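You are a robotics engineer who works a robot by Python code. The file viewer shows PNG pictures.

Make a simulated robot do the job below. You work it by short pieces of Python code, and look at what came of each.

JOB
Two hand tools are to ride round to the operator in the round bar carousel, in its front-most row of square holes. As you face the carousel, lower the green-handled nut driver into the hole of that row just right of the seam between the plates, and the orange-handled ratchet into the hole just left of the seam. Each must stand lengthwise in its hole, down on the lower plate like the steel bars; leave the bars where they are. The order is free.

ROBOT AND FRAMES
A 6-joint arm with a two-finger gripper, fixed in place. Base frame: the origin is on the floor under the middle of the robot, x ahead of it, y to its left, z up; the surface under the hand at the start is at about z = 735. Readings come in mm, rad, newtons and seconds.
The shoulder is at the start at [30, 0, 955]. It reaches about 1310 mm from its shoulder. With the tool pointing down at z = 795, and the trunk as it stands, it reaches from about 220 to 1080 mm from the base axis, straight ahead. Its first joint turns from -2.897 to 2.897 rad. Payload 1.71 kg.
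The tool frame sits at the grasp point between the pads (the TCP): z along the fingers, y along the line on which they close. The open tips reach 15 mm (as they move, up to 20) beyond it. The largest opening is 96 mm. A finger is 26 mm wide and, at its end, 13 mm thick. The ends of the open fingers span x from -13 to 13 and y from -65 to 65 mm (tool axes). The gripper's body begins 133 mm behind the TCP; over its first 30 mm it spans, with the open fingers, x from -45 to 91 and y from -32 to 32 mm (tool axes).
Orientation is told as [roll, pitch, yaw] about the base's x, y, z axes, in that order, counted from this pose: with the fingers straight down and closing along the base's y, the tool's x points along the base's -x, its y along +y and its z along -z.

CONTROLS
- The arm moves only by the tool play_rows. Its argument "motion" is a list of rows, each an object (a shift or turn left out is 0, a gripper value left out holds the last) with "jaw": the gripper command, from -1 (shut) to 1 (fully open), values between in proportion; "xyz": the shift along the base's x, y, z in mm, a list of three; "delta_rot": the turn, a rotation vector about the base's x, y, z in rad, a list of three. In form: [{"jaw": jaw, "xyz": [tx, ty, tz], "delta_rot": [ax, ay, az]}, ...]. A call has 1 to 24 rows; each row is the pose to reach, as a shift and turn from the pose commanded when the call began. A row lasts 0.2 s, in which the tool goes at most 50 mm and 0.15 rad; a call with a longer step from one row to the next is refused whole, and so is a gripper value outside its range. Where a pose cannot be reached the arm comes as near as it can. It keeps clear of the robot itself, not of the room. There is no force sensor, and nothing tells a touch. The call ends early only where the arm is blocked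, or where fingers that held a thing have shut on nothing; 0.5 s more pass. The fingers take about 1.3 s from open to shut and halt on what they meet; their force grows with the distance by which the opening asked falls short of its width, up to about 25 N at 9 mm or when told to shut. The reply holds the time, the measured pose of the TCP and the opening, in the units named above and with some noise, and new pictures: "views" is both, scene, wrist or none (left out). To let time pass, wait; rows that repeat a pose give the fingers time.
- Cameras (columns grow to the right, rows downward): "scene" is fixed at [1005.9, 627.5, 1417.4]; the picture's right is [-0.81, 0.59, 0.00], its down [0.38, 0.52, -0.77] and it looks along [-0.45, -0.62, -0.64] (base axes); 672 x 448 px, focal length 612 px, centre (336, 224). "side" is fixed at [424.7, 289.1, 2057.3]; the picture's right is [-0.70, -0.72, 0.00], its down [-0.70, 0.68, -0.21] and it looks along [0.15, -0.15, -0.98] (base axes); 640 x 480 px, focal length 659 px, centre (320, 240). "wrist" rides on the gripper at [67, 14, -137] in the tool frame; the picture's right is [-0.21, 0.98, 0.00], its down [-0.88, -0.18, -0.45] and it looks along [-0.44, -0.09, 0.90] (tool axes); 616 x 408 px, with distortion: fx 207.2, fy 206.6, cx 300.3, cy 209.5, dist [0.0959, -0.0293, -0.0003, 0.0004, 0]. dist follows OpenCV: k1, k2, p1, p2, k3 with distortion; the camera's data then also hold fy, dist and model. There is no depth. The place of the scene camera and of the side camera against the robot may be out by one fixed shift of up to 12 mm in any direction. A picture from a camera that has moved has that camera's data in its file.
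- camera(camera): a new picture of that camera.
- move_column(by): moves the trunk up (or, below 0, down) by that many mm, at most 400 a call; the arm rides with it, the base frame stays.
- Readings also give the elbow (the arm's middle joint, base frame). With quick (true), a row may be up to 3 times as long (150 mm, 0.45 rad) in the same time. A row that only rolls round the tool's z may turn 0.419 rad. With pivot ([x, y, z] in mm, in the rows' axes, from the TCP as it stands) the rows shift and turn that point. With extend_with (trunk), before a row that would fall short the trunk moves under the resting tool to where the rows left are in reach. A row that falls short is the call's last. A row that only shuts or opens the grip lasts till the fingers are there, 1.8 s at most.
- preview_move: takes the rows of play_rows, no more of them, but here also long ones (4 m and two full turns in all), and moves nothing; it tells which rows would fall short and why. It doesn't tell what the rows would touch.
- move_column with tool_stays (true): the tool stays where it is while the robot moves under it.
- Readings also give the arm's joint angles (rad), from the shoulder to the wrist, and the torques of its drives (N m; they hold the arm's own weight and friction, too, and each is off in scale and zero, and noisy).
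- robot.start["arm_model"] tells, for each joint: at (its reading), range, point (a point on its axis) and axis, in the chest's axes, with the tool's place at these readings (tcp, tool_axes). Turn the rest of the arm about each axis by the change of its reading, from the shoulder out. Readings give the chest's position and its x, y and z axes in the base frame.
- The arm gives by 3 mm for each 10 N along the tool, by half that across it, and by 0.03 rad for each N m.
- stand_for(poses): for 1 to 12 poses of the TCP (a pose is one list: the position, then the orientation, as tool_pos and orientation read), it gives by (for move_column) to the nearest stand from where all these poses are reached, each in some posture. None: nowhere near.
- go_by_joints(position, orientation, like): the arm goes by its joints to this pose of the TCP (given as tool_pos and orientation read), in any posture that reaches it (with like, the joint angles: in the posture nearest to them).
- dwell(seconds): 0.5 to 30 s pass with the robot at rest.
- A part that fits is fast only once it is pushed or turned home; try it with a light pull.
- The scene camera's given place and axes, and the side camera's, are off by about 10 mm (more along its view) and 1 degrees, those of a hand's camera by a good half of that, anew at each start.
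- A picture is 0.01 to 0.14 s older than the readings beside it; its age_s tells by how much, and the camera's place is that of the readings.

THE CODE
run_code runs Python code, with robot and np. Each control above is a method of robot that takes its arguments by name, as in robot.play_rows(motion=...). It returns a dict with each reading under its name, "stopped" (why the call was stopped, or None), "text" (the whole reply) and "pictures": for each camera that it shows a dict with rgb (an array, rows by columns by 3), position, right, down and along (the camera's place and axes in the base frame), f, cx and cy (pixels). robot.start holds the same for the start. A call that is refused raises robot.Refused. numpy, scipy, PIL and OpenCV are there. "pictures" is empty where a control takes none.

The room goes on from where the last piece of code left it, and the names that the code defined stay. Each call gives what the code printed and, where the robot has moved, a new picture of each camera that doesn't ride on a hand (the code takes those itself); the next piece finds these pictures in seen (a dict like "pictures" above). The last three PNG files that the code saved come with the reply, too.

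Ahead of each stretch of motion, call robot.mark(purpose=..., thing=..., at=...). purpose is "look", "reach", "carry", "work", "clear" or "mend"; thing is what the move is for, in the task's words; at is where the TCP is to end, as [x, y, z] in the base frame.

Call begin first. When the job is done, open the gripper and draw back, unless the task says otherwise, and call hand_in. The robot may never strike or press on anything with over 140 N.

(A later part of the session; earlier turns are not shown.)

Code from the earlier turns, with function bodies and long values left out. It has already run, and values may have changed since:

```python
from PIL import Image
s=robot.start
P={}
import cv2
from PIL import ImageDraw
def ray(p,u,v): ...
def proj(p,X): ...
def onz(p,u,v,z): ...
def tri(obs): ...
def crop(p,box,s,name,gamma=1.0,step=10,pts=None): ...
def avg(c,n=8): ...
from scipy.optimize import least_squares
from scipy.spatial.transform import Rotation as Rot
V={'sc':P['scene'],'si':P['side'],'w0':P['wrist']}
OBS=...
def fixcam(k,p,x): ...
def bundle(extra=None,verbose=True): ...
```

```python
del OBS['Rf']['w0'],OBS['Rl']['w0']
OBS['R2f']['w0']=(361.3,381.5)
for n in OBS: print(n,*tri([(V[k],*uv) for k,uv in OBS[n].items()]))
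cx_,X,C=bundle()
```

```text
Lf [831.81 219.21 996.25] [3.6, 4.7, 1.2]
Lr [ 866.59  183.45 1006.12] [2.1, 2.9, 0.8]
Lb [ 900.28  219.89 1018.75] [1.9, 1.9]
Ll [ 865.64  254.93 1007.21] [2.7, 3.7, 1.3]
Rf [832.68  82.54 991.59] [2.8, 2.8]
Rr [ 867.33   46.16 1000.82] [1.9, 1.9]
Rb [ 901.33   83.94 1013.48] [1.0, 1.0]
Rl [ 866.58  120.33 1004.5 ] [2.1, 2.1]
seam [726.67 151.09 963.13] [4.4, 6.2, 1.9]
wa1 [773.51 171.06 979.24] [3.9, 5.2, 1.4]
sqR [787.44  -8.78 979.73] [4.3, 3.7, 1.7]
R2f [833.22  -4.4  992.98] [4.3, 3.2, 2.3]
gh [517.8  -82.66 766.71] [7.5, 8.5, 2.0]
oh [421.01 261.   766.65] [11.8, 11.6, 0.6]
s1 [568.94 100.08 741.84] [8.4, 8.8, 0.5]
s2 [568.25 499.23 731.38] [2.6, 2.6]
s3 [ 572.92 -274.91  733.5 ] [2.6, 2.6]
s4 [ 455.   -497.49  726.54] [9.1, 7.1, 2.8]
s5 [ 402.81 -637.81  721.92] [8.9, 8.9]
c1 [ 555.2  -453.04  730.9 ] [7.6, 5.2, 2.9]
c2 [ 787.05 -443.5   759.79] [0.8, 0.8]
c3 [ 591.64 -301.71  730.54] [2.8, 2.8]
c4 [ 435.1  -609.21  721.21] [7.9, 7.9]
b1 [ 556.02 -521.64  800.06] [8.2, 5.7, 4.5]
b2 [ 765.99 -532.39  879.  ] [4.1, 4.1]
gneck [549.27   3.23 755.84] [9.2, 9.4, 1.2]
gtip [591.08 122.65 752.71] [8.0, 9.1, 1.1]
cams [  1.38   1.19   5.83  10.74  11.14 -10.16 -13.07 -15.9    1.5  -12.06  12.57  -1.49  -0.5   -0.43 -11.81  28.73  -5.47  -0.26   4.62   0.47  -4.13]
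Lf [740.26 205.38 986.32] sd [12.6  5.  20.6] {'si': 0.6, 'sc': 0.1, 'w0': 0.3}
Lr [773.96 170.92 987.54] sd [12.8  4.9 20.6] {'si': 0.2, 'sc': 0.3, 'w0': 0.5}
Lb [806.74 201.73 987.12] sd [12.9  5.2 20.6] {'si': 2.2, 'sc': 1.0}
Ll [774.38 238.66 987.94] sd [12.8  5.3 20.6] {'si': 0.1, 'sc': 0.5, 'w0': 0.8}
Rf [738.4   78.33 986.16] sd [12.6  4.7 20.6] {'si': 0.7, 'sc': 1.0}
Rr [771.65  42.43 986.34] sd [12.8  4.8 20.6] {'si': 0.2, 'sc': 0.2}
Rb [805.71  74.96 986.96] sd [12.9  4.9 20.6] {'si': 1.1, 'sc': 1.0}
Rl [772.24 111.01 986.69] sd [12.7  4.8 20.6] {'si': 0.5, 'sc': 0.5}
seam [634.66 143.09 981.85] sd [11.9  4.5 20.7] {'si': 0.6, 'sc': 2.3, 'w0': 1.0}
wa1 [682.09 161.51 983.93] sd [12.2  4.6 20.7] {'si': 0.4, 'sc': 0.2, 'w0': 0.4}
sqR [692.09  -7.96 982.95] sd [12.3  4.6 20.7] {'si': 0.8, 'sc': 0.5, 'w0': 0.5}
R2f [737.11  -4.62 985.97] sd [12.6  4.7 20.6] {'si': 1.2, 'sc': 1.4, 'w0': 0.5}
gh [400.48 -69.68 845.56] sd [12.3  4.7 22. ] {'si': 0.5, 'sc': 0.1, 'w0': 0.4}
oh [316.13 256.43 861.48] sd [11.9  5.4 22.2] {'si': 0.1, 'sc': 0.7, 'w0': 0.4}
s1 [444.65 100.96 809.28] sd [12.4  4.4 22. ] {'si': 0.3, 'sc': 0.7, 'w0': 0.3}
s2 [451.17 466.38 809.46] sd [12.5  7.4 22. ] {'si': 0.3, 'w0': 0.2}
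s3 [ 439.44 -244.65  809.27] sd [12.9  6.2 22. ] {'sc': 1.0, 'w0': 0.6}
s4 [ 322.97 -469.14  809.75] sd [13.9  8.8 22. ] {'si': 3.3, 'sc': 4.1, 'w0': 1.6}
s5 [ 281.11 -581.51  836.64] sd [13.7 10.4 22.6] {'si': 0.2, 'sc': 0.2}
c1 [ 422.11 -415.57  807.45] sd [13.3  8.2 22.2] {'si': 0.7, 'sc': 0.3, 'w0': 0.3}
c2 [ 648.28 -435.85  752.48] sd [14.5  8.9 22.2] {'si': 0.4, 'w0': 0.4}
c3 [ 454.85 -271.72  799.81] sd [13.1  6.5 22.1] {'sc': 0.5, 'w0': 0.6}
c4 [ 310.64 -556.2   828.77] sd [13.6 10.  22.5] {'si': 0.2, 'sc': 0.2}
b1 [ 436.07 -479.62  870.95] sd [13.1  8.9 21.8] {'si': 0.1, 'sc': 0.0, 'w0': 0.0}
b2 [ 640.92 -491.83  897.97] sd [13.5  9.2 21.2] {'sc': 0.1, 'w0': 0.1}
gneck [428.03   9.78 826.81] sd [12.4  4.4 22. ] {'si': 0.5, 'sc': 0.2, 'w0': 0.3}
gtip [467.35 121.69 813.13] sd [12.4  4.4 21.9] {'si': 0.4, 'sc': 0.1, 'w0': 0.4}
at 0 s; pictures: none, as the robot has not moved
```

```python
TOP=['Lf','Lr','Lb','Ll','Rf','Rr','Rb','Rl','seam','R2f']
def plane(Xs):
    Xs=np.array(Xs); c=Xs.mean(0); n=np.linalg.svd(Xs-c)[2][2]; n*=np.sign(n[2]); return c,n
def bundle(extra=None,verbose=True):
    names=list(OBS)
    X0=np.array([tri([(V[k],*uv) for k,uv in OBS[n].items()])[0] for n in names])
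    sig=np.array([6,6,10,.012,.012,.012]*2+[3.5,3.5,5,.008,.008,.008]+[6,6,6])
    def res(z,ret=False):
        x=z[:21]; X=dict(zip(names,z[21:].reshape(-1,3)))
        C={k:fixcam(k,p,x) for k,p in V.items()}
        r=[x/sig]; e={}
        for n in names:
            for k,uv in OBS[n].items():
                d=proj(C[k],X[n])[0]-uv; r.append(d/0.4); e[n,k]=d
        T=np.array([X[n] for n in TOP]); c,nn=plane(T); r.append((T-c)@nn/0.3)
        if extra: r.append(extra(x,X,C))
        if ret: return x,X,C,e
        return np.concatenate(r)
    s=least_squares(res,np.r_[np.zeros(21),X0.ravel()],x_scale=np.r_[sig,np.ones(X0.size)*3],loss='soft_l1',f_scale=2)
    x,X,C,e=res(s.x,True)
    cov=np.linalg.inv(s.jac.T@s.jac); sd=np.sqrt(np.diag(cov))
    if verbose:
        print('cams',np.round(x/sig,2))
        for i,n in enumerate(names): print(n,X[n],'sd',sd[21+3*i:24+3*i].round(1),{k:round(float(np.linalg.norm(e[n,k])),1) for k in OBS[n]})
        c,nn=plane([X[n] for n in TOP]); print('top',c,nn.round(4).tolist(),np.degrees(np.arccos(nn[2])))
    return x,X,C
cx_,X,C=bundle()
```

```text
cams [ 0.63 -0.22 -1.67 -0.02  0.4   1.08 -0.28 -0.01  1.26  0.5   0.39 -0.15 -0.49  0.04  0.06  0.71  0.47  0.25  0.07  0.9   0.04]
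Lf [830.2  218.84 994.94] sd [5.3 4.6 4.9] {'si': 0.3, 'sc': 0.2, 'w0': 0.0}
Lr [ 864.91  182.75 1005.1 ] sd [5.6 4.5 4.9] {'si': 0.1, 'sc': 0.1, 'w0': 0.1}
Lb [ 899.06  218.67 1015.61] sd [5.8 4.7 4.9] {'si': 0.2, 'sc': 0.1}
Ll [ 864.43  254.69 1005.34] sd [5.6 4.8 4.9] {'si': 0.2, 'sc': 0.2, 'w0': 0.1}
Rf [830.13  83.71 994.22] sd [5.3 4.1 4.9] {'si': 0.2, 'sc': 0.2}
Rr [ 864.78   47.48 1004.44] sd [5.6 4.1 4.9] {'si': 0.2, 'sc': 0.2}
Rb [ 899.21   83.93 1015.07] sd [5.8 4.3 4.9] {'si': 0.2, 'sc': 0.2}
Rl [ 864.4   120.1  1004.84] sd [5.6 4.3 4.9] {'si': 0.2, 'sc': 0.2}
seam [724.2  151.51 962.88] sd [4.7 4.2 4.9] {'si': 0.3, 'sc': 0.1, 'w0': 0.1}
wa1 [771.27 171.15 978.71] sd [4.9 4.3 4.9] {'si': 0.1, 'sc': 0.1, 'w0': 0.1}
sqR [784.12  -8.71 981.18] sd [5.  4.  4.9] {'si': 0.2, 'sc': 0.3, 'w0': 0.1}
R2f [830.53  -4.6  994.08] sd [5.4 4.  4.9] {'si': 0.7, 'sc': 0.2, 'w0': 0.3}
gh [515.53 -79.8  769.65] sd [4.5 4.4 6.5] {'si': 0.2, 'sc': 0.1, 'w0': 0.1}
oh [418.94 265.2  762.94] sd [4.6 5.1 6.4] {'si': 0.2, 'sc': 0.2, 'w0': 0.1}
s1 [567.15 101.8  739.63] sd [4.7 4.5 6.5] {'si': 0.1, 'sc': 0.0, 'w0': 0.1}
s2 [567.38 490.5  741.19] sd [5.1 6.8 6.7] {'si': 0.2, 'w0': 0.1}
s3 [ 567.07 -266.61  740.22] sd [5.  5.5 7.1] {'sc': 0.0, 'w0': 0.0}
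s4 [ 453.61 -485.18  737.92] sd [5.4 7.4 7.8] {'si': 0.1, 'sc': 0.2, 'w0': 0.1}
s5 [ 402.14 -621.85  737.79] sd [5.9 8.8 8.3] {'si': 0.0, 'sc': 0.1}
c1 [ 552.34 -443.54  740.44] sd [5.3 6.9 7.5] {'si': 0.3, 'sc': 0.3, 'w0': 0.1}
c2 [ 794.56 -454.88  743.94] sd [6.5 7.3 8. ] {'si': 0.0, 'w0': 0.0}
c3 [ 585.71 -292.76  737.88] sd [5.1 5.7 7.2] {'sc': 0.4, 'w0': 0.4}
c4 [ 434.13 -594.38  736.52] sd [5.8 8.5 8.2] {'si': 0.2, 'sc': 0.2}
b1 [ 552.89 -509.97  810.18] sd [5.3 7.4 7.1] {'si': 0.2, 'sc': 0.2, 'w0': 0.2}
b2 [ 757.42 -521.17  885.72] sd [6.  7.5 6.6] {'sc': 0.2, 'w0': 0.1}
gneck [547.28   4.84 756.02] sd [4.6 4.3 6.5] {'si': 0.9, 'sc': 0.2, 'w0': 0.3}
gtip [589.46 124.38 750.3 ] sd [4.7 4.5 6.4] {'si': 0.1, 'sc': 0.3, 'w0': 0.3}
top [847.19 135.71 999.65] [-0.2872, -0.0043, 0.9579] 16.690789465403164
at 0 s; pictures: none, as the robot has not moved
```

```python
c0,n0=plane([X[n] for n in TOP])
def onpl(p,u,v,d=0,c=None,n=None):
    c=c0 if c is None else c; n=n0 if n is None else n
    o,r=ray(p,u,v); return o+r*((c-d*n-o)@n)/(r@n)
sqL=tri([(C['si'],159.8,236.3),(C['sc'],321,309.5)]);print('sqL',sqL)
for S,uv in [(X['sqR'],(336,278.2)),(sqL[0],(488.5,257.5))]:
    ds=np.arange(50,300,0.5); e=np.linalg.norm(proj(C['w0'],S-ds[:,None]*n0)-uv,axis=1); print(ds[e.argmin()],e.min())
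# nut driver
for nm,uv in dict(end=(427,220),w1=(414.5,215.5),w2=(421,230),c1=(378,234.5),c2=(384,245.5),col=(390,235.5),sock=(333,262)).items(): print(nm,onz(C['si'],*uv,755))
for nm,uv in dict(end=(337.5,383),w1=(330.5,372.5),w2=(324.5,385.5),c1=(290.5,354),c2=(285.5,364.5),col=(300,364.5),neck=(288,359),head=(251.6,340.5),h1=(255.4,332.7),h2=(247.8,348.3),tip=(243.7,336.7)).items(): print(nm,onz(C['si'],*uv,753))
print('drive',tri([(C['si'],250.6,340.8),(C['sc'],454,355.5),(C['w0'],514.3,123.7)]))
print('neck',tri([(C['si'],288,359),(C['sc'],477.5,323.5),(C['w0'],494.5,79.5)]))
crop(P['scene'],(0,220,350,448),4,'a.png',gamma=0.7)
crop(P['side'],(0,0,330,260),4,'b.png',gamma=1.2)
crop(P['wrist'],(230,260,400,408),8,'c.png',gamma=1)
```

```text
sqL (array([783.59, 310.46, 981.66]), [0.2, 0.2])
196.5 0.1983486374596401
196.5 0.5516327004744266
end [509.52 -95.28 755.  ]
w1 [533.63 -83.88 755.  ]
w2 [503.54 -71.6  755.  ]
c1 [557.25  -2.79 755.  ]
c2 [532.97   4.63 755.  ]
col [539.02 -18.65 755.  ]
sock [580.03 101.47 755.  ]
end [405.85 259.9  753.  ]
w1 [429.3  255.73 753.  ]
w2 [419.85 281.03 753.  ]
c1 [508.23 286.7  753.  ]
c2 [500.48 307.37 753.  ]
col [481.03 287.33 753.  ]
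neck [504.69 296.73 753.  ]
head [579.52 323.05 753.  ]
h1 [585.4  307.51 753.  ]
h2 [573.67 338.5  753.  ]
tip [595.57 329.08 753.  ]
drive (array([579.73, 324.73, 768.47]), [1.1, 1.7, 1.3])
neck (array([505.26, 296.26, 752.84]), [0.7, 1.2, 1.8])
at 0 s; pictures: a.png, b.png, c.png
```

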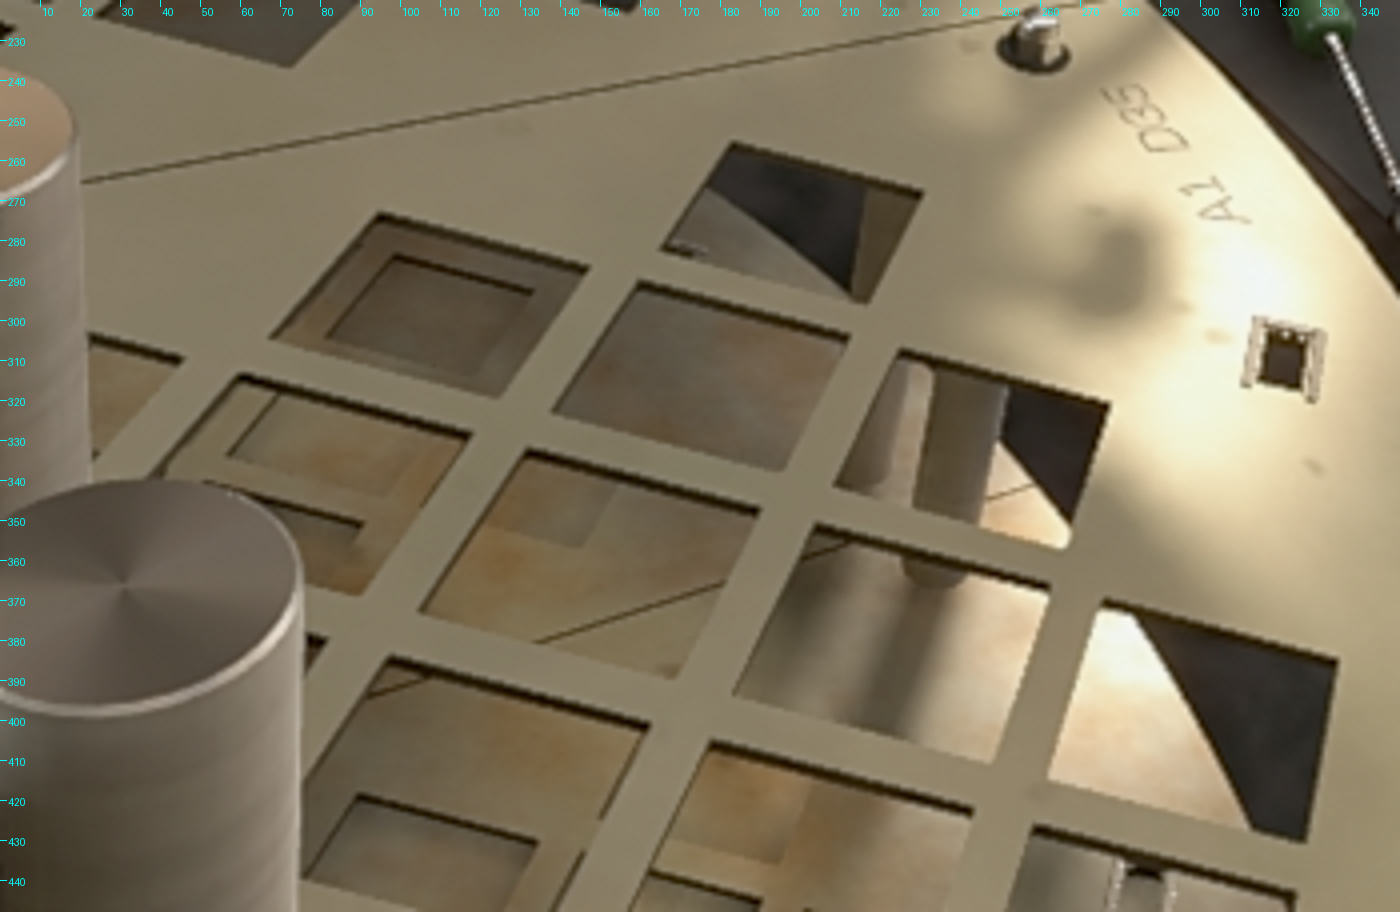

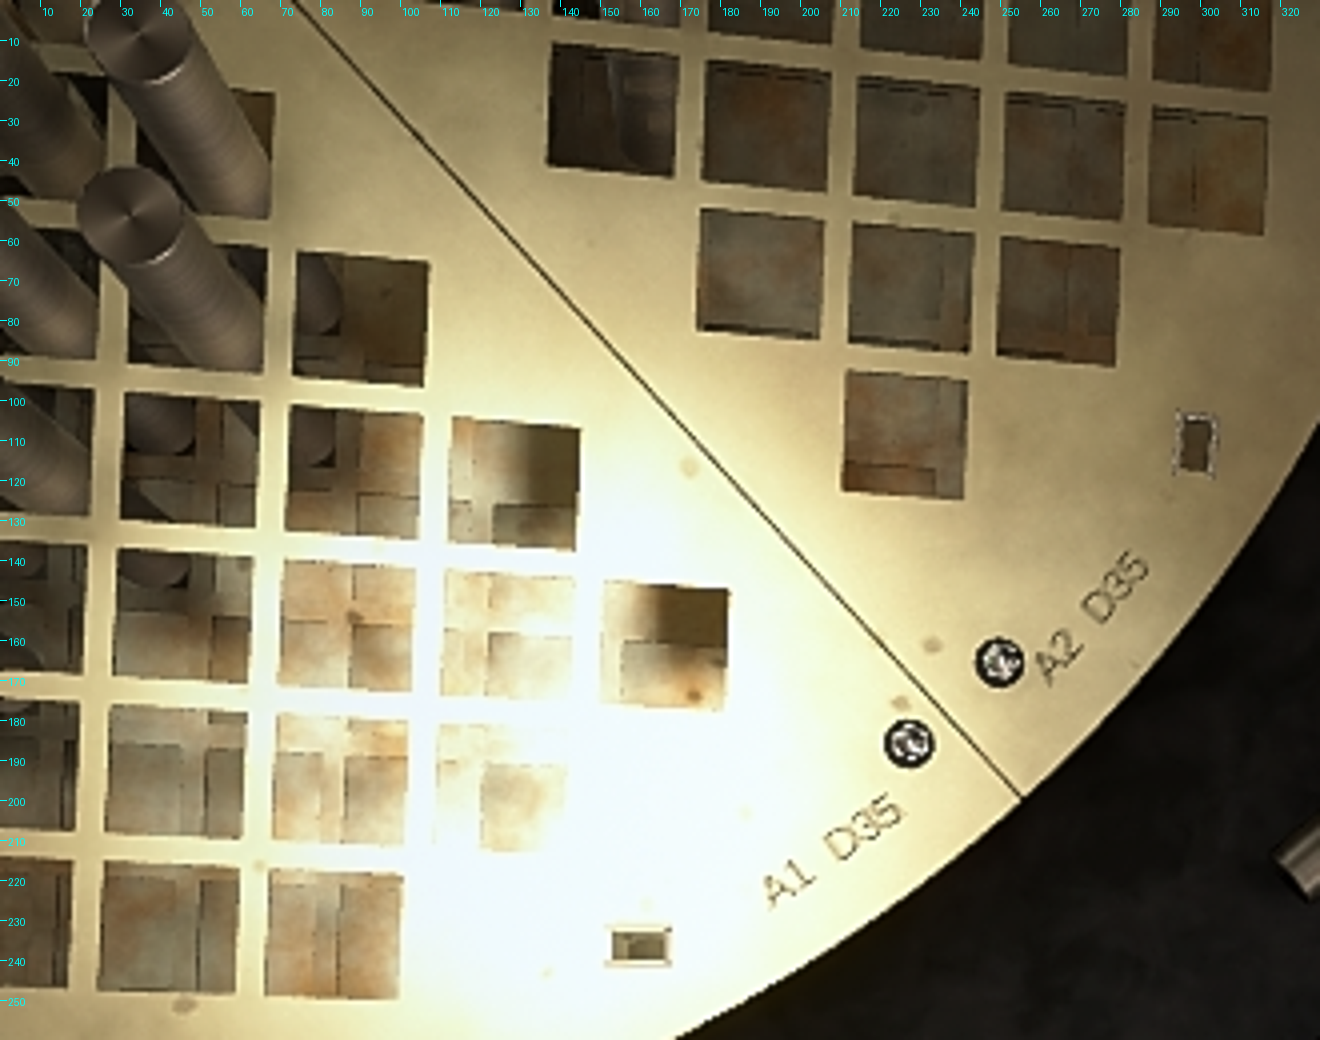

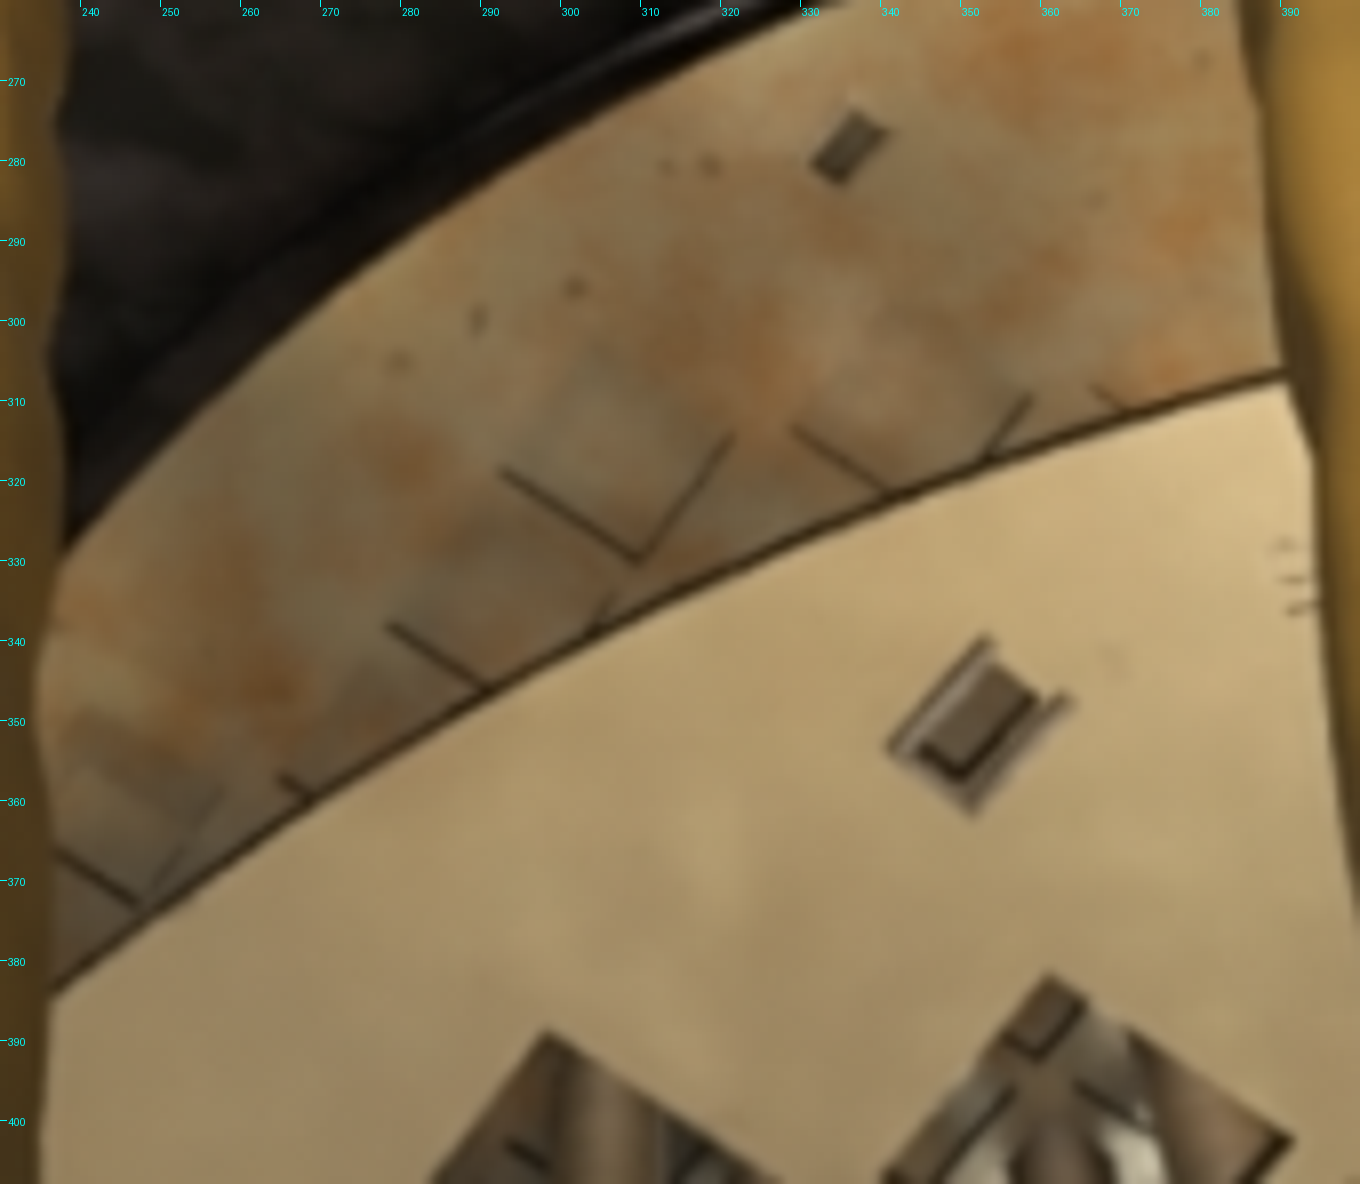

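```python
HL=np.mean([X[k] for k in ['Lf','Lr','Lb','Ll']],0); HR=np.mean([X[k] for k in ['Rf','Rr','Rb','Rl']],0)
ey=HL-HR; ey-=n0*(ey@n0); ey/=np.linalg.norm(ey); ex=np.cross(ey,n0)
O=(HL+HR)/2
def loc(Pp): return np.array([(Pp-O)@ex,(Pp-O)@ey,(Pp-O)@n0])
for k in TOP: print(k,loc(X[k]))
for d in [150,170,196.5]:
    print('d',d)
    for cam,uvs in [('w0',[(292.3,318.5),(309.7,330.3),(321.7,314),(304.5,302.5),(329,313),(358.7,309.3),(366.5,308)]),('sc',[(98.7,283.3),(134,292.3),(81.3,304.3),(89.3,418.2),(134.7,430),(146,356.5)]),('si',[(155.4,159.8),(233.8,117),(123.2,125.8),(122,158)])]:
        for uv in uvs: print(cam,uv,loc(onpl(C[cam],*uv,d)))
```

```text
Lf [-35.96  67.52   0.02]
Lr [ 0.26 31.48 -0.06]
Lb [35.94 67.45  0.04]
Ll [ -0.24 103.42  -0.  ]
Rf [-36.04 -67.61  -0.07]
Rr [   0.14 -103.79   -0.08]
Rb [ 36.12 -67.3    0.06]
Rl [ -0.22 -31.17   0.1 ]
seam [-146.61    0.04    0.03]
R2f [ -35.58 -155.93    0.06]
d 150
w0 (292.3, 318.5) [ -32.63 -269.8  -149.99]
w0 (309.7, 330.3) [   0.08 -237.78 -149.99]
w0 (321.7, 314) [ -33.21 -204.94 -149.99]
w0 (304.5, 302.5) [ -64.7  -236.29 -149.99]
w0 (329, 313) [ -33.2  -189.14 -149.99]
w0 (358.7, 309.3) [ -32.81 -126.28 -149.99]
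w0 (366.5, 308) [ -33.55 -110.02 -149.99]
sc (98.7, 283.3) [  20.93 -136.02 -149.99]
sc (134, 292.3) [ -12.47 -103.35 -149.99]
sc (81.3, 304.3) [  53.51 -103.12 -149.99]
sc (89.3, 418.2) [ 102.56   69.45 -149.99]
sc (134.7, 430) [  69.46  102.34 -149.99]
sc (146, 356.5) [  19.4    10.83 -149.99]
si (155.4, 159.8) [  30.8    69.55 -149.99]
si (233.8, 117) [  -5.1   -96.24 -149.99]
si (123.2, 125.8) [ 115.54   70.36 -149.99]
si (122, 158) [  72.92  112.52 -149.99]
d 170
w0 (292.3, 318.5) [ -18.23 -274.82 -169.99]
w0 (309.7, 330.3) [  16.07 -241.24 -169.99]
w0 (321.7, 314) [ -18.83 -206.81 -169.99]
w0 (304.5, 302.5) [ -51.85 -239.69 -169.99]
w0 (329, 313) [ -18.83 -190.25 -169.99]
w0 (358.7, 309.3) [ -18.42 -124.34 -169.99]
w0 (366.5, 308) [ -19.19 -107.29 -169.99]
sc (98.7, 283.3) [  11.57 -160.66 -169.99]
sc (134, 292.3) [ -23.13 -126.71 -169.99]
sc (81.3, 304.3) [  45.42 -126.48 -169.99]
sc (89.3, 418.2) [  96.39   52.83 -169.99]
sc (134.7, 430) [  62.     87.   -169.99]
sc (146, 356.5) [   9.99   -8.07 -169.99]
si (155.4, 159.8) [  33.16   68.32 -169.99]
si (233.8, 117) [  -3.31 -100.07 -169.99]
si (123.2, 125.8) [ 119.23   69.15 -169.99]
si (122, 158) [  75.95  111.97 -169.99]
d 196.5
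w0 (292.3, 318.5) [   0.86 -281.47 -196.49]
w0 (309.7, 330.3) [  37.26 -245.84 -196.49]
w0 (321.7, 314) [   0.21 -209.3  -196.49]
w0 (304.5, 302.5) [ -34.82 -244.19 -196.49]
w0 (329, 313) [   0.22 -191.72 -196.49]
w0 (358.7, 309.3) [   0.66 -121.77 -196.49]
w0 (366.5, 308) [  -0.16 -103.68 -196.49]
sc (98.7, 283.3) [  -0.82 -193.31 -196.49]
sc (134, 292.3) [ -37.25 -157.67 -196.49]
sc (81.3, 304.3) [  34.71 -157.42 -196.49]
sc (89.3, 418.2) [  88.22   30.81 -196.49]
sc (134.7, 430) [  52.11   66.68 -196.49]
sc (146, 356.5) [  -2.49  -33.13 -196.49]
si (155.4, 159.8) [  36.3    66.71 -196.49]
si (233.8, 117) [  -0.92 -105.15 -196.49]
si (123.2, 125.8) [ 124.13   67.55 -196.49]
si (122, 158) [  79.96  111.25 -196.49]
at 0 s; pictures: none, as the robot has not moved
```

```python
R0=np.diag([-1.,1,-1])
def Rof(o): return Rot.from_euler('xyz',o).as_matrix()@R0
def oof(R): return Rot.from_matrix(R@R0).as_euler('xyz')
def ortho(p,org,e1,e2,r1,r2,s,name=None,gamma=0.7,step=10):
    a=np.arange(r1[0],r1[1],1/s); b=np.arange(r2[0],r2[1],1/s)
    A,B=np.meshgrid(a,b); Pn=np.array(org)+A.reshape(-1,1)*e1+B.reshape(-1,1)*e2
    uv=(proj(p,Pn)-0.5).astype(np.float32).reshape(*A.shape,2)
    im=cv2.remap((255*(p['rgb']/255.)**gamma).astype(np.uint8),uv[...,0],uv[...,1],cv2.INTER_CUBIC)
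    im=Image.fromarray(im); d=ImageDraw.Draw(im)
    for x in range(int(np.ceil(r1[0]/step)*step),int(r1[1]),step):
        d.text(((x-r1[0])*s+2,2),str(x),fill=(0,255,255))
        for y in range(int(np.ceil(r2[0]/step)*step),int(r2[1]),step):
            u,v=(x-r1[0])*s,(y-r2[0])*s; col=(255,0,0) if x==0 or y==0 else (0,255,255); d.line([u-2,v,u+2,v],fill=col); d.line([u,v-2,u,v+2],fill=col)
    for y in range(int(np.ceil(r2[0]/step)*step),int(r2[1]),step): d.text((2,(y-r2[0])*s+2),str(y),fill=(0,255,255))
    if name: im.save(name)
    return im
def hcat(ims,name):
    W=sum(i.width for i in ims);H=max(i.height for i in ims);o=Image.new('RGB',(W,H));x=0
    for i in ims:o.paste(i,(x,0));x+=i.width
    o.save(name)
def vcat(ims,name):
    W=max(i.width for i in ims);H=sum(i.height for i in ims);o=Image.new('RGB',(W,H));y=0
    for i in ims:o.paste(i,(0,y));y+=i.height
    o.save(name)
p0=np.array(s['tool_pos']); Rs=Rof(s['orientation'])
ims=[ortho(C[k],p0+Rs[:,1]*y,Rs[:,0],Rs[:,2],(-25,25),(-60,35),7) for k,y in [('sc',-48),('sc',55),('w0',-48),('w0',48)]]
hcat(ims,'a.png')
ga=np.array([589.46-509.52,124.38+95.28,0]);ga/=np.linalg.norm(ga); Z=np.array([0,0,1.])
vcat([ortho(C[k],[509.5,-95.3,755],ga,np.cross(ga,Z),(-15,250),(-30,30),5) for k in ['si','w0','sc']],'b.png')
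oa=np.array([595.57-405.85,329.08-259.9,0]);oa/=np.linalg.norm(oa)
vcat([ortho(C[k],[405.85,259.9,751],oa,np.cross(oa,Z),(-15,225),(-30,30),6) for k in ['si','w0','sc']],'c.png')
print('pole',onz(C['sc'],640,160,780),'shelf edge',onz(C['si'],400,357,738),onz(C['sc'],530,277,738))
print('bar top',tri([(C['si'],32.5,53.5),(C['sc'],31.5,366.5)]),loc(tri([(C['si'],32.5,53.5),(C['sc'],31.5,366.5)])[0]))
```

```text
pole [-12.39 215.17 780.  ] shelf edge [355.91 137.02 738.  ] [355.46 271.74 738.  ]
bar top (array([1056.34,  281.23, 1100.41]), [44.0, 44.0]) [210.85 130.41  35.83]
at 0 s; pictures: a.png, b.png, c.png
```

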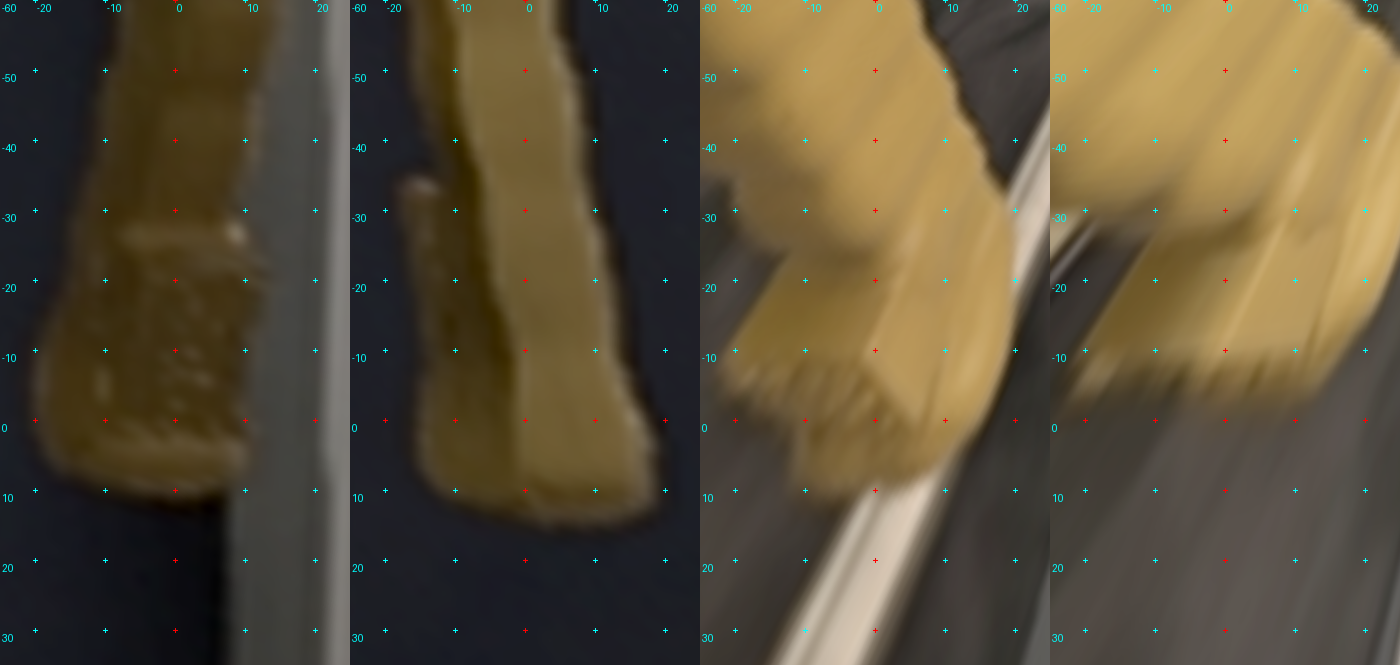

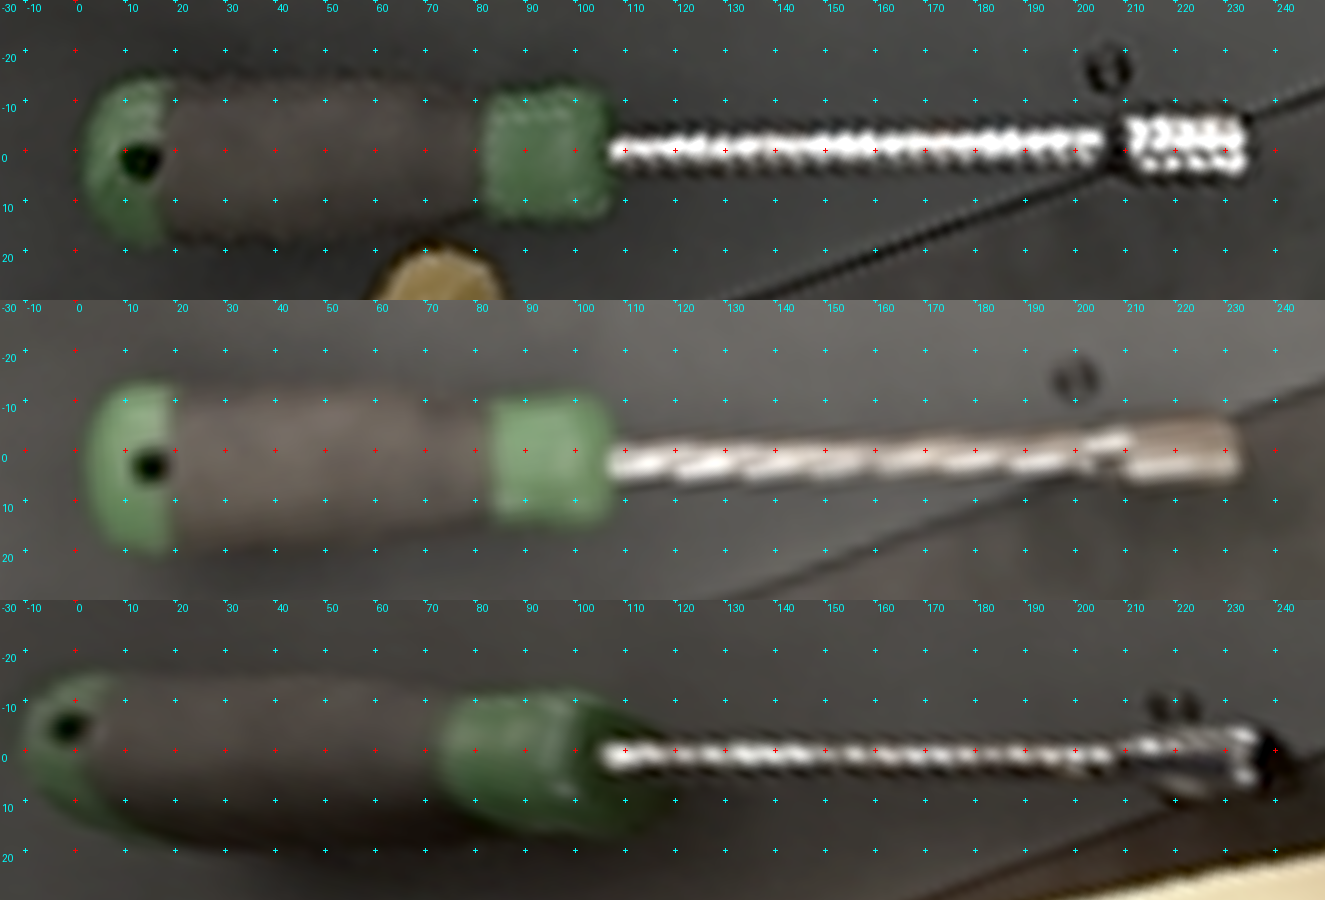

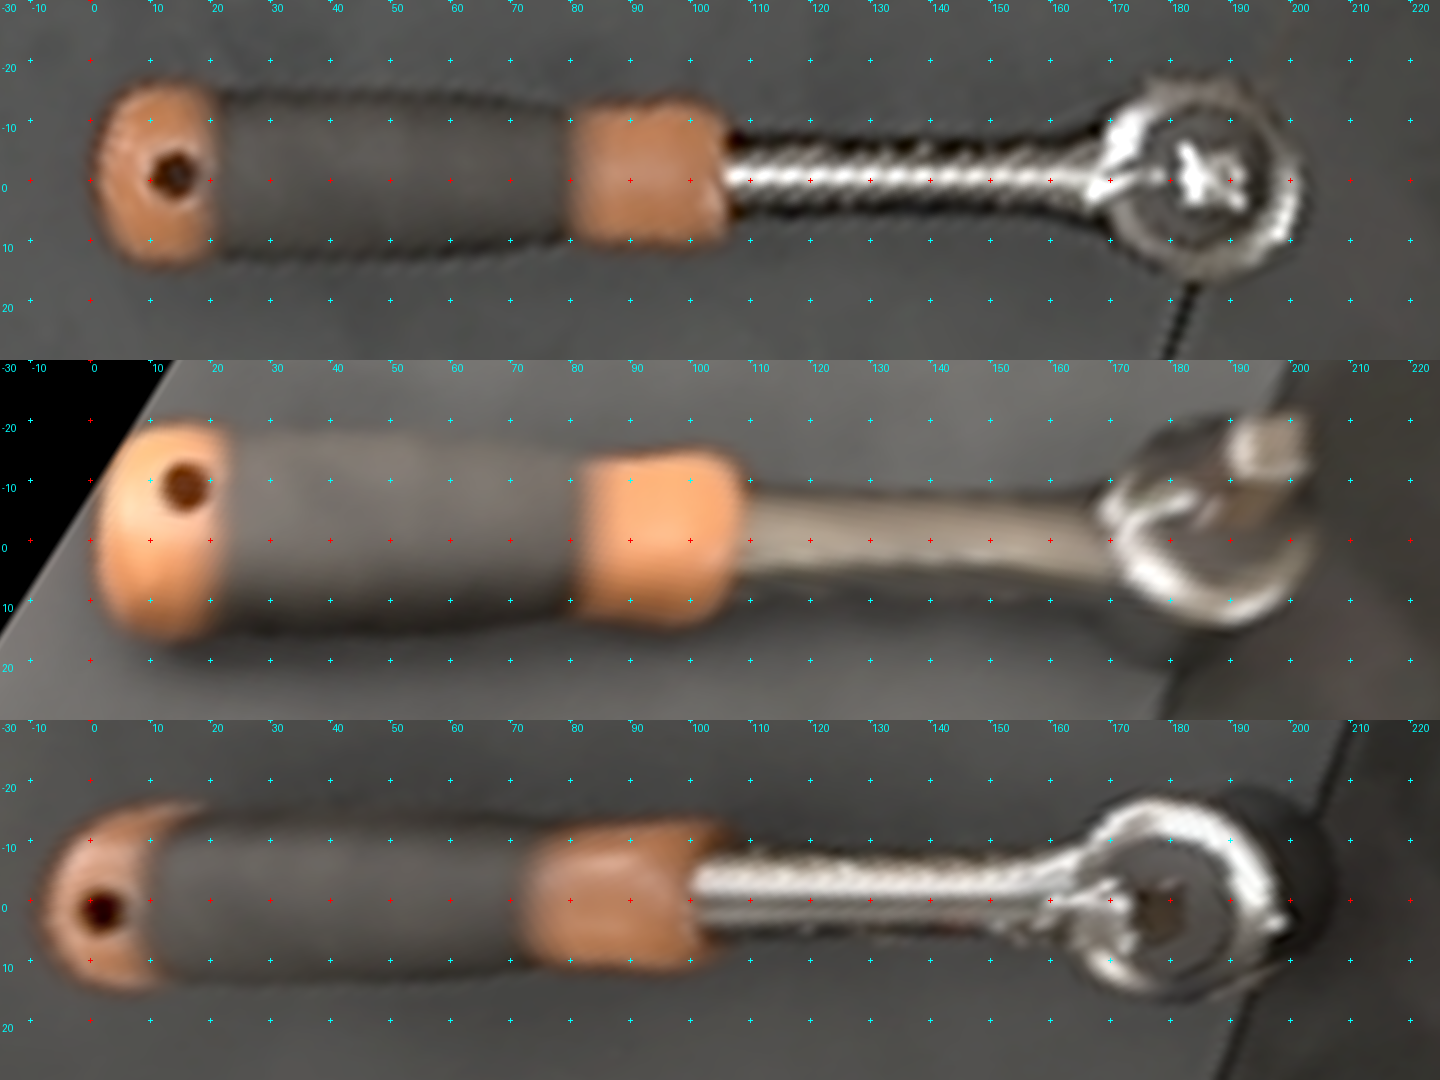

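```python
from scipy.interpolate import CubicSpline, PchipInterpolator
from scipy.spatial.transform import Slerp
def unit(v): v=np.array(v,float); return v/np.linalg.norm(v)
def Rgrip(a,u,th):
    a=unit(a); u=unit(u-a*(np.array(u)@a)); th=np.radians(th)
    z=a*np.cos(th)-u*np.sin(th); x=-a*np.sin(th)-u*np.cos(th)
    return np.stack([x,np.cross(z,x),z],1)
def ik(p,R,sz=955):
    w=p-252*R[:,2]; d=w-np.array([29,0,sz]); yaw=np.arctan2(d[1],d[0]); r=np.hypot(d[0],d[1]); D=np.hypot(r,d[2])
    l1,l2=498.,573.; e1=np.arctan2(d[2],r)+np.arccos(np.clip((l1*l1+D*D-l2*l2)/(2*l1*D),-1,1))
    er,ez=l1*np.cos(e1),l1*np.sin(e1); f=np.arctan2(d[2]-ez,r-er)+np.arctan2(177,545)
    F=Rot.from_euler('ZY',[yaw,-f]).as_matrix(); M=F.T@R
    q5=np.arccos(M[0,2]); q4=np.arctan2(M[1,2],-M[2,2])
    N=Rot.from_euler('XY',[q4,q5]).as_matrix().T@M; q6=np.arctan2(N[2,1],N[1,1])
    return np.array([-yaw,np.pi/2-e1,1.874-f-(np.pi/2-e1),q4,q5,q6])
cmd={'p':p0.copy(),'R':Rof([0,0,0])}
def jaw(g): return float(np.clip(g/48-1,-1,1))
def rows_of(poses,gaps=None):
    rows=[]
    for i,(p,R) in enumerate(poses):
        r={'xyz':(p-cmd['p']).tolist(),'delta_rot':Rot.from_matrix(R@cmd['R'].T).as_rotvec().tolist()}
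        if gaps is not None and gaps[i] is not None: r['jaw']=jaw(gaps[i])
        rows.append(r)
    return rows
def sample(fn,vp=40,vr=0.12,nmin=3,ramp=0.25):
    t=np.linspace(0,1,401); Q=[fn(x) for x in t]
    ds=[max(np.linalg.norm(Q[i+1][0]-Q[i][0])/vp,Rot.from_matrix(Q[i+1][1]@Q[i][1].T).magnitude()/vr,1e-9) for i in range(400)]
    S=np.r_[0,np.cumsum(ds)]; n=max(nmin,int(np.ceil(S[-1]/(1-ramp))))
    v=np.minimum(1,np.minimum(t,1-t)/ramp); c=np.r_[0,np.cumsum((v[1:]+v[:-1])/2)]; c/=c[-1]
    return [fn(float(np.clip(np.interp(np.interp((i+1)/n,t,c)*S[-1],S,t),0,1))) for i in range(n)]
def bez(pts,t):
    pts=[np.array(p,float) for p in pts]
    while len(pts)>1: pts=[a*(1-t)+b*t for a,b in zip(pts[:-1],pts[1:])]
    return pts[0]
def path(pts,R,t0=0,t1=1,start=None,**k):
    ps,Rs_=(cmd['p'],cmd['R']) if start is None else start
    sl=Slerp([0,1],Rot.from_matrix([Rs_,R]))
    return sample(lambda t:(bez([ps]+list(pts),t),sl(np.clip((t-t0)/(t1-t0),0,1)).as_matrix()),**k)
LOG=[]
def play(poses,gaps=None,views='none'):
    r=robot.play_rows(motion=rows_of(poses,gaps),views=views)
    cmd['p'],cmd['R']=poses[-1][0].copy(),poses[-1][1].copy()
    LOG.append(r); print(r['text']); print('stopped',r['stopped'])
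    print('err',np.array(r['tool_pos'])-cmd['p'],np.round(Rot.from_matrix(Rof(r['orientation'])@cmd['R'].T).as_rotvec()*1000,1),'mrad')
    return r
TH=55
gE=np.array([509.5,-95.3,755])+2*ga+2*np.cross(ga,Z); gT=np.array([509.5,-95.3,750])+233*ga-1*np.cross(ga,Z); gA=unit(gT-gE)
oE=np.array([405.85,259.9,751])+0.5*oa-1*np.cross(oa,Z); oA=oa.copy()
Rg=Rgrip(gA,Z,TH); Ro=Rgrip(oA,Z,TH); Ri=Rgrip(-n0,ey,TH)
pg=gE+10*gA+6*Z; po=oE+12*oA+9*Z
print('start',ik(p0,Rs))
T={'g':(pg,Rg),'o':(po,Ro),'Rhi':(HR+255*n0,Ri),'Rlo':(HR+20*n0,Ri),'Lhi':(HL+225*n0,Ri),'Llo':(HL+20*n0,Ri)}
for k,(p,R) in T.items():
    print(k,p,oof(R),ik(p,R))
    print('  ',robot.preview_move(motion=rows_of([(p,R)]))['text'])
print(robot.stand_for(poses=[list(map(float,np.r_[p,oof(R)])) for p,R in T.values()])['text'])
```

```text
start [ 0.05 -0.06  1.94 -0.    1.57 -0.05]
g [515.36 -84.67 760.78] [ 0.   -0.59  1.23] [ 0.46  0.3   2.19  0.66  1.13 -2.03]
   every row is in reach
o [417.25 265.12 760.  ] [-0.   -0.61  0.35] [-0.71  0.06  2.52 -0.62  0.35  0.88]
   would fall short: row 1 (row 1: joint 3 at its end (1 is at the shoulder); short by 24.0 mm and 0.035 rad; the last pose is in reach with the trunk moved by -50.0 mm; with extend_with the robot looks for a place from which the rows are in reach)
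Rhi [ 791.4    82.71 1248.9 ] [-0.48  0.9   1.18] [-0.38  0.42  1.17 -1.03  1.87 -1.36]
   every row is in reach
Rlo [ 858.89   83.72 1023.8 ] [-0.48  0.9   1.18] [-0.35  0.64  1.25 -0.98  1.68 -1.11]
   every row is in reach
Lhi [ 800.03  217.77 1220.77] [-0.48  0.9   1.18] [-0.53  0.57  1.01 -1.05  2.   -1.3 ]
   every row is in reach
Llo [ 858.9   218.65 1024.41] [-0.48  0.9   1.18] [-0.49  0.76  1.07 -0.97  1.84 -1.09]
   every row is in reach
by: -100.0
at 0 s; pictures: scene, side
```

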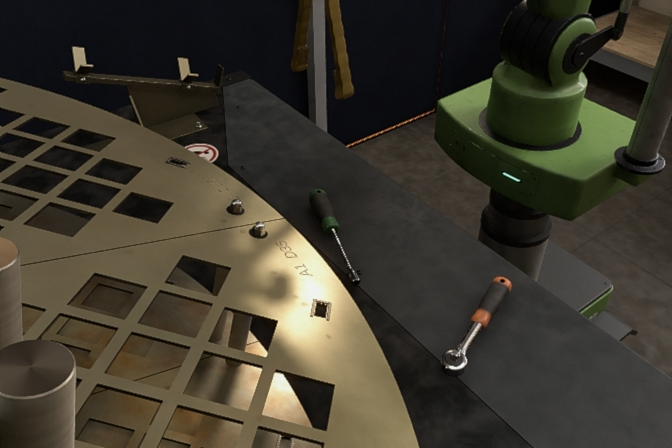

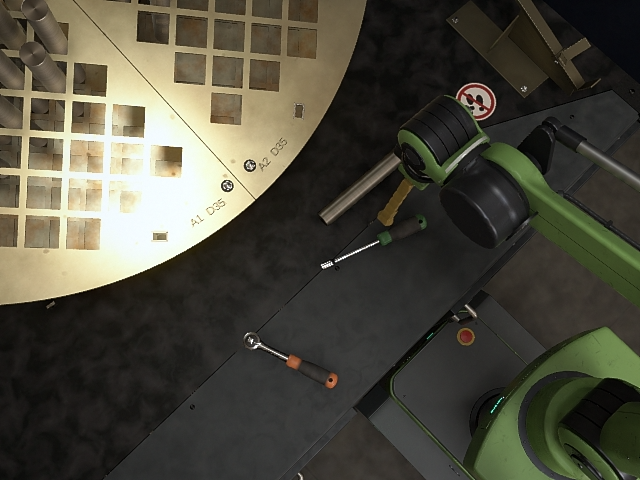

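```python
ortho(C['si'],[540,-28,1274],np.array([1.,0,0]),np.array([0,-1.,0]),(-420,150),(-200,200),2,'a.png',gamma=0.6,step=50)
for th in [60,65,70,75]:
    R=Rgrip(oA,Z,th); print(th,ik(po,R),robot.preview_move(motion=rows_of([(po,R)]))['text'])
    for nm,u in [('+ey',ey),('-ey',-ey),('ey-.4ex',ey-0.4*ex)]:
        R=Rgrip(-n0,u,th); print('   ',nm,ik(HL+225*n0,R),ik(HL+20*n0,R),robot.preview_move(motion=rows_of([(HL+225*n0,R),(HL+20*n0,R)]))['text'])
```

```text
60 [-0.69  0.06  2.48 -0.4   0.44  0.66] would fall short: row 1 (row 1: joint 3 at its end (1 is at the shoulder); short by 8.0 mm and 0.017 rad; the last pose is in reach with the trunk moved by -50.0 mm; with extend_with the robot looks for a place from which the rows are in reach)
    +ey [-0.53  0.6   1.   -1.14  2.02 -1.31] [-0.5   0.79  1.05 -1.05  1.88 -1.1 ] every row is in reach
    -ey [0.   0.34 1.36 1.06 1.51 1.46] [0.   0.57 1.4  1.08 1.38 1.23] every row is in reach
    ey-.4ex [-0.57  0.44  1.27 -1.18  1.69 -1.4 ] [-0.53  0.66  1.31 -1.17  1.55 -1.18] every row is in reach
65 [-0.67  0.06  2.44 -0.26  0.54  0.52] every row is in reach
    +ey [-0.54  0.63  0.99 -1.22  2.04 -1.33] [-0.51  0.83  1.02 -1.13  1.92 -1.11] every row is in reach
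    -ey [0.01 0.36 1.37 1.15 1.52 1.43] [0.01 0.6  1.4  1.17 1.41 1.19] every row is in reach
    ey-.4ex [-0.58  0.46  1.27 -1.27  1.7  -1.39] [-0.54  0.69  1.3  -1.25  1.59 -1.16] every row is in reach
70 [-0.65  0.08  2.4  -0.17  0.64  0.43] every row is in reach
    +ey [-0.55  0.65  0.99 -1.31  2.06 -1.35] [-0.51  0.86  1.   -1.21  1.96 -1.13] every row is in reach
    -ey [0.03 0.38 1.38 1.23 1.53 1.39] [0.02 0.62 1.39 1.25 1.45 1.15] every row is in reach
    ey-.4ex [-0.58  0.49  1.28 -1.35  1.72 -1.37] [-0.55  0.72  1.29 -1.33  1.62 -1.14] every row is in reach
75 [-0.64  0.1   2.36 -0.11  0.74  0.36] every row is in reach
    +ey [-0.55  0.68  0.98 -1.39  2.08 -1.37] [-0.52  0.9   0.98 -1.29  2.   -1.15] would fall short: row 1 (row 1: joint 5 at its end (1 is at the shoulder); short by 157.0 mm and 0.698 rad; another posture of the arm reaches the last pose; with extend_with the robot looks for a place from which the rows are in reach)
    -ey [0.03 0.4  1.39 1.32 1.55 1.36] [0.03 0.65 1.38 1.33 1.49 1.12] every row is in reach
    ey-.4ex [-0.59  0.51  1.28 -1.43  1.73 -1.36] [-0.55  0.75  1.28 -1.41  1.66 -1.13] every row is in reach
at 0 s; pictures: scene, side, a.png
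```

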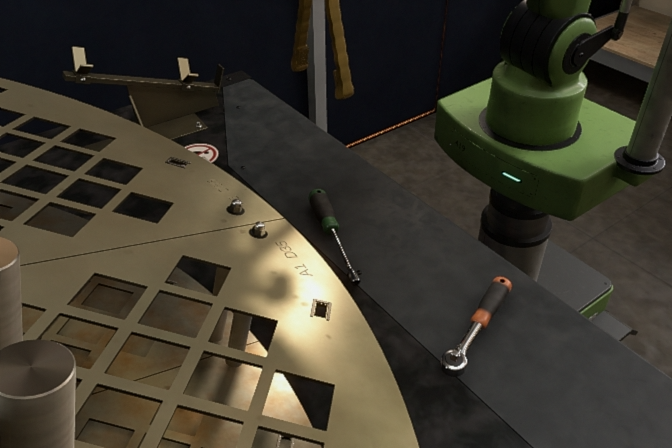

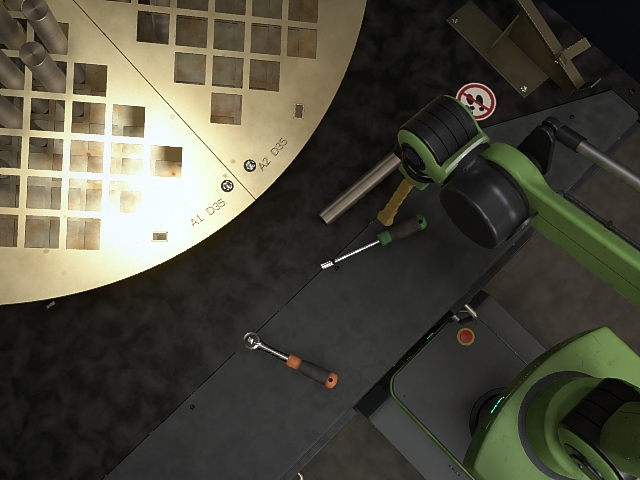

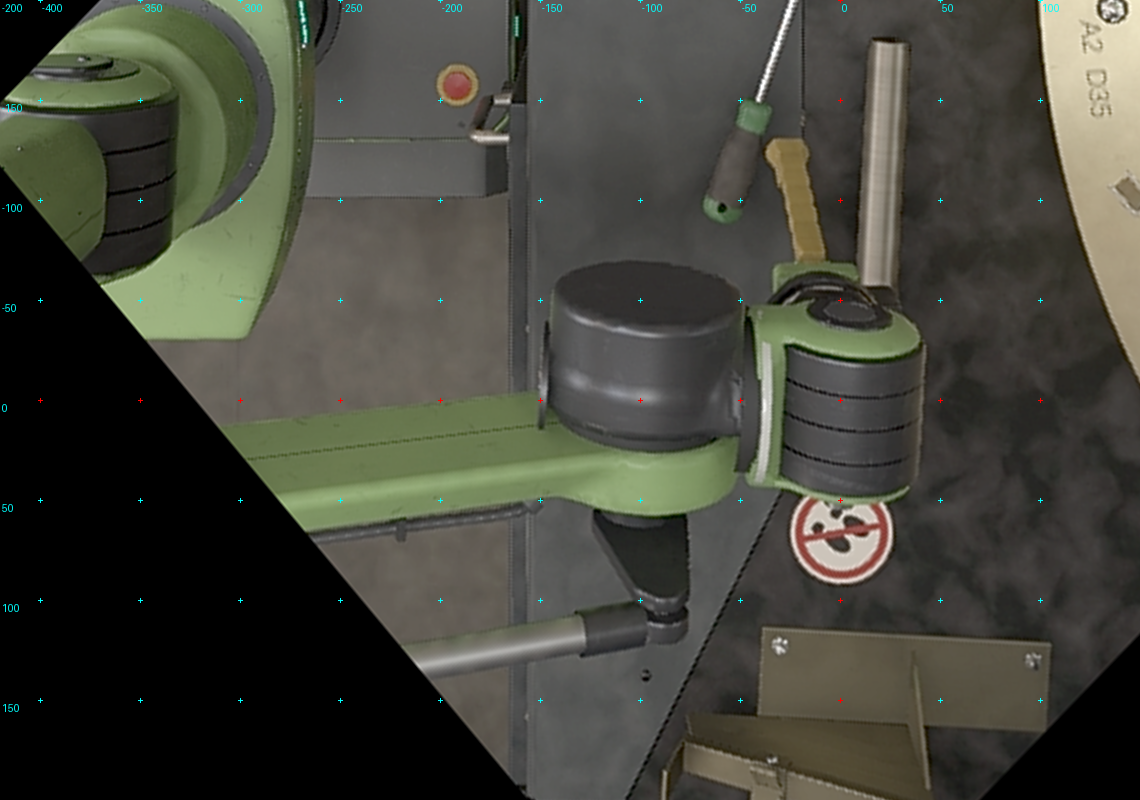

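```python
def ik(p,R,sz=955):
    w=p-252*R[:,2]; d=w-np.array([29,0,sz]); yaw=np.arctan2(d[1],d[0])
    M=Rot.from_euler('Z',yaw).as_matrix().T@R
    q5=np.arccos(M[0,2]); q4=np.arctan2(M[1,2],-M[2,2])
    N=Rot.from_euler('XY',[q4,q5]).as_matrix().T@M; q6=np.arctan2(N[2,1],N[1,1])
    return np.array([-yaw,q4,q5,q6])
pre=pg-65*Rg[:,2]
poses=path([pre-70*Rg[:,2]+20*Z,pre],Rg,t1=0.9)
n=len(poses); gaps=list(np.linspace(96,60,n))
print(n,robot.preview_move(motion=rows_of(poses,gaps))['text'])
robot.mark(purpose='reach',thing='green-handled nut driver',at=pg.tolist())
r=play(poses,gaps)
V['w1']=avg('wrist'); S1={'sc':avg('scene'),'si':avg('side'),'r':r}
crop(V['w1'],(0,0,616,408),2,'a.png',gamma=0.8,step=20,pts=proj(fixcam('w1',V['w1'],cx_),list(X.values())))
```

```text
16 every row is in reach
clock: 4.3
tool_pos: [501.3, -117.2, 816.4]
orientation: [0.003, -0.583, 1.231]
finger_gap: 60.2
joint angles: [0.546, 0.304, 0.0, 2.616, 0.581, 1.676, -1.751]
joint torques: [1.43, -21.16, -0.63, -8.61, 0.64, 0.33, -0.35]
elbow: [156.2, -74.4, 1430.4]
joints allow a turn about the tool's z of: [4.712, -1.222]
trunk travel left (down, up): [-122.0, 268.0]
chest position: [13.8, 0.1, 954.2]
chest axes: [[0.9999, 0.0, -0.0156], [0.0, 1.0, 0.0], [0.0156, 0.0, 0.9999]]
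stopped None
err [-2.15  1.57  1.58] [-5.   4.4 -2.1] mrad
at 4 s; pictures: scene, side, a.png
```

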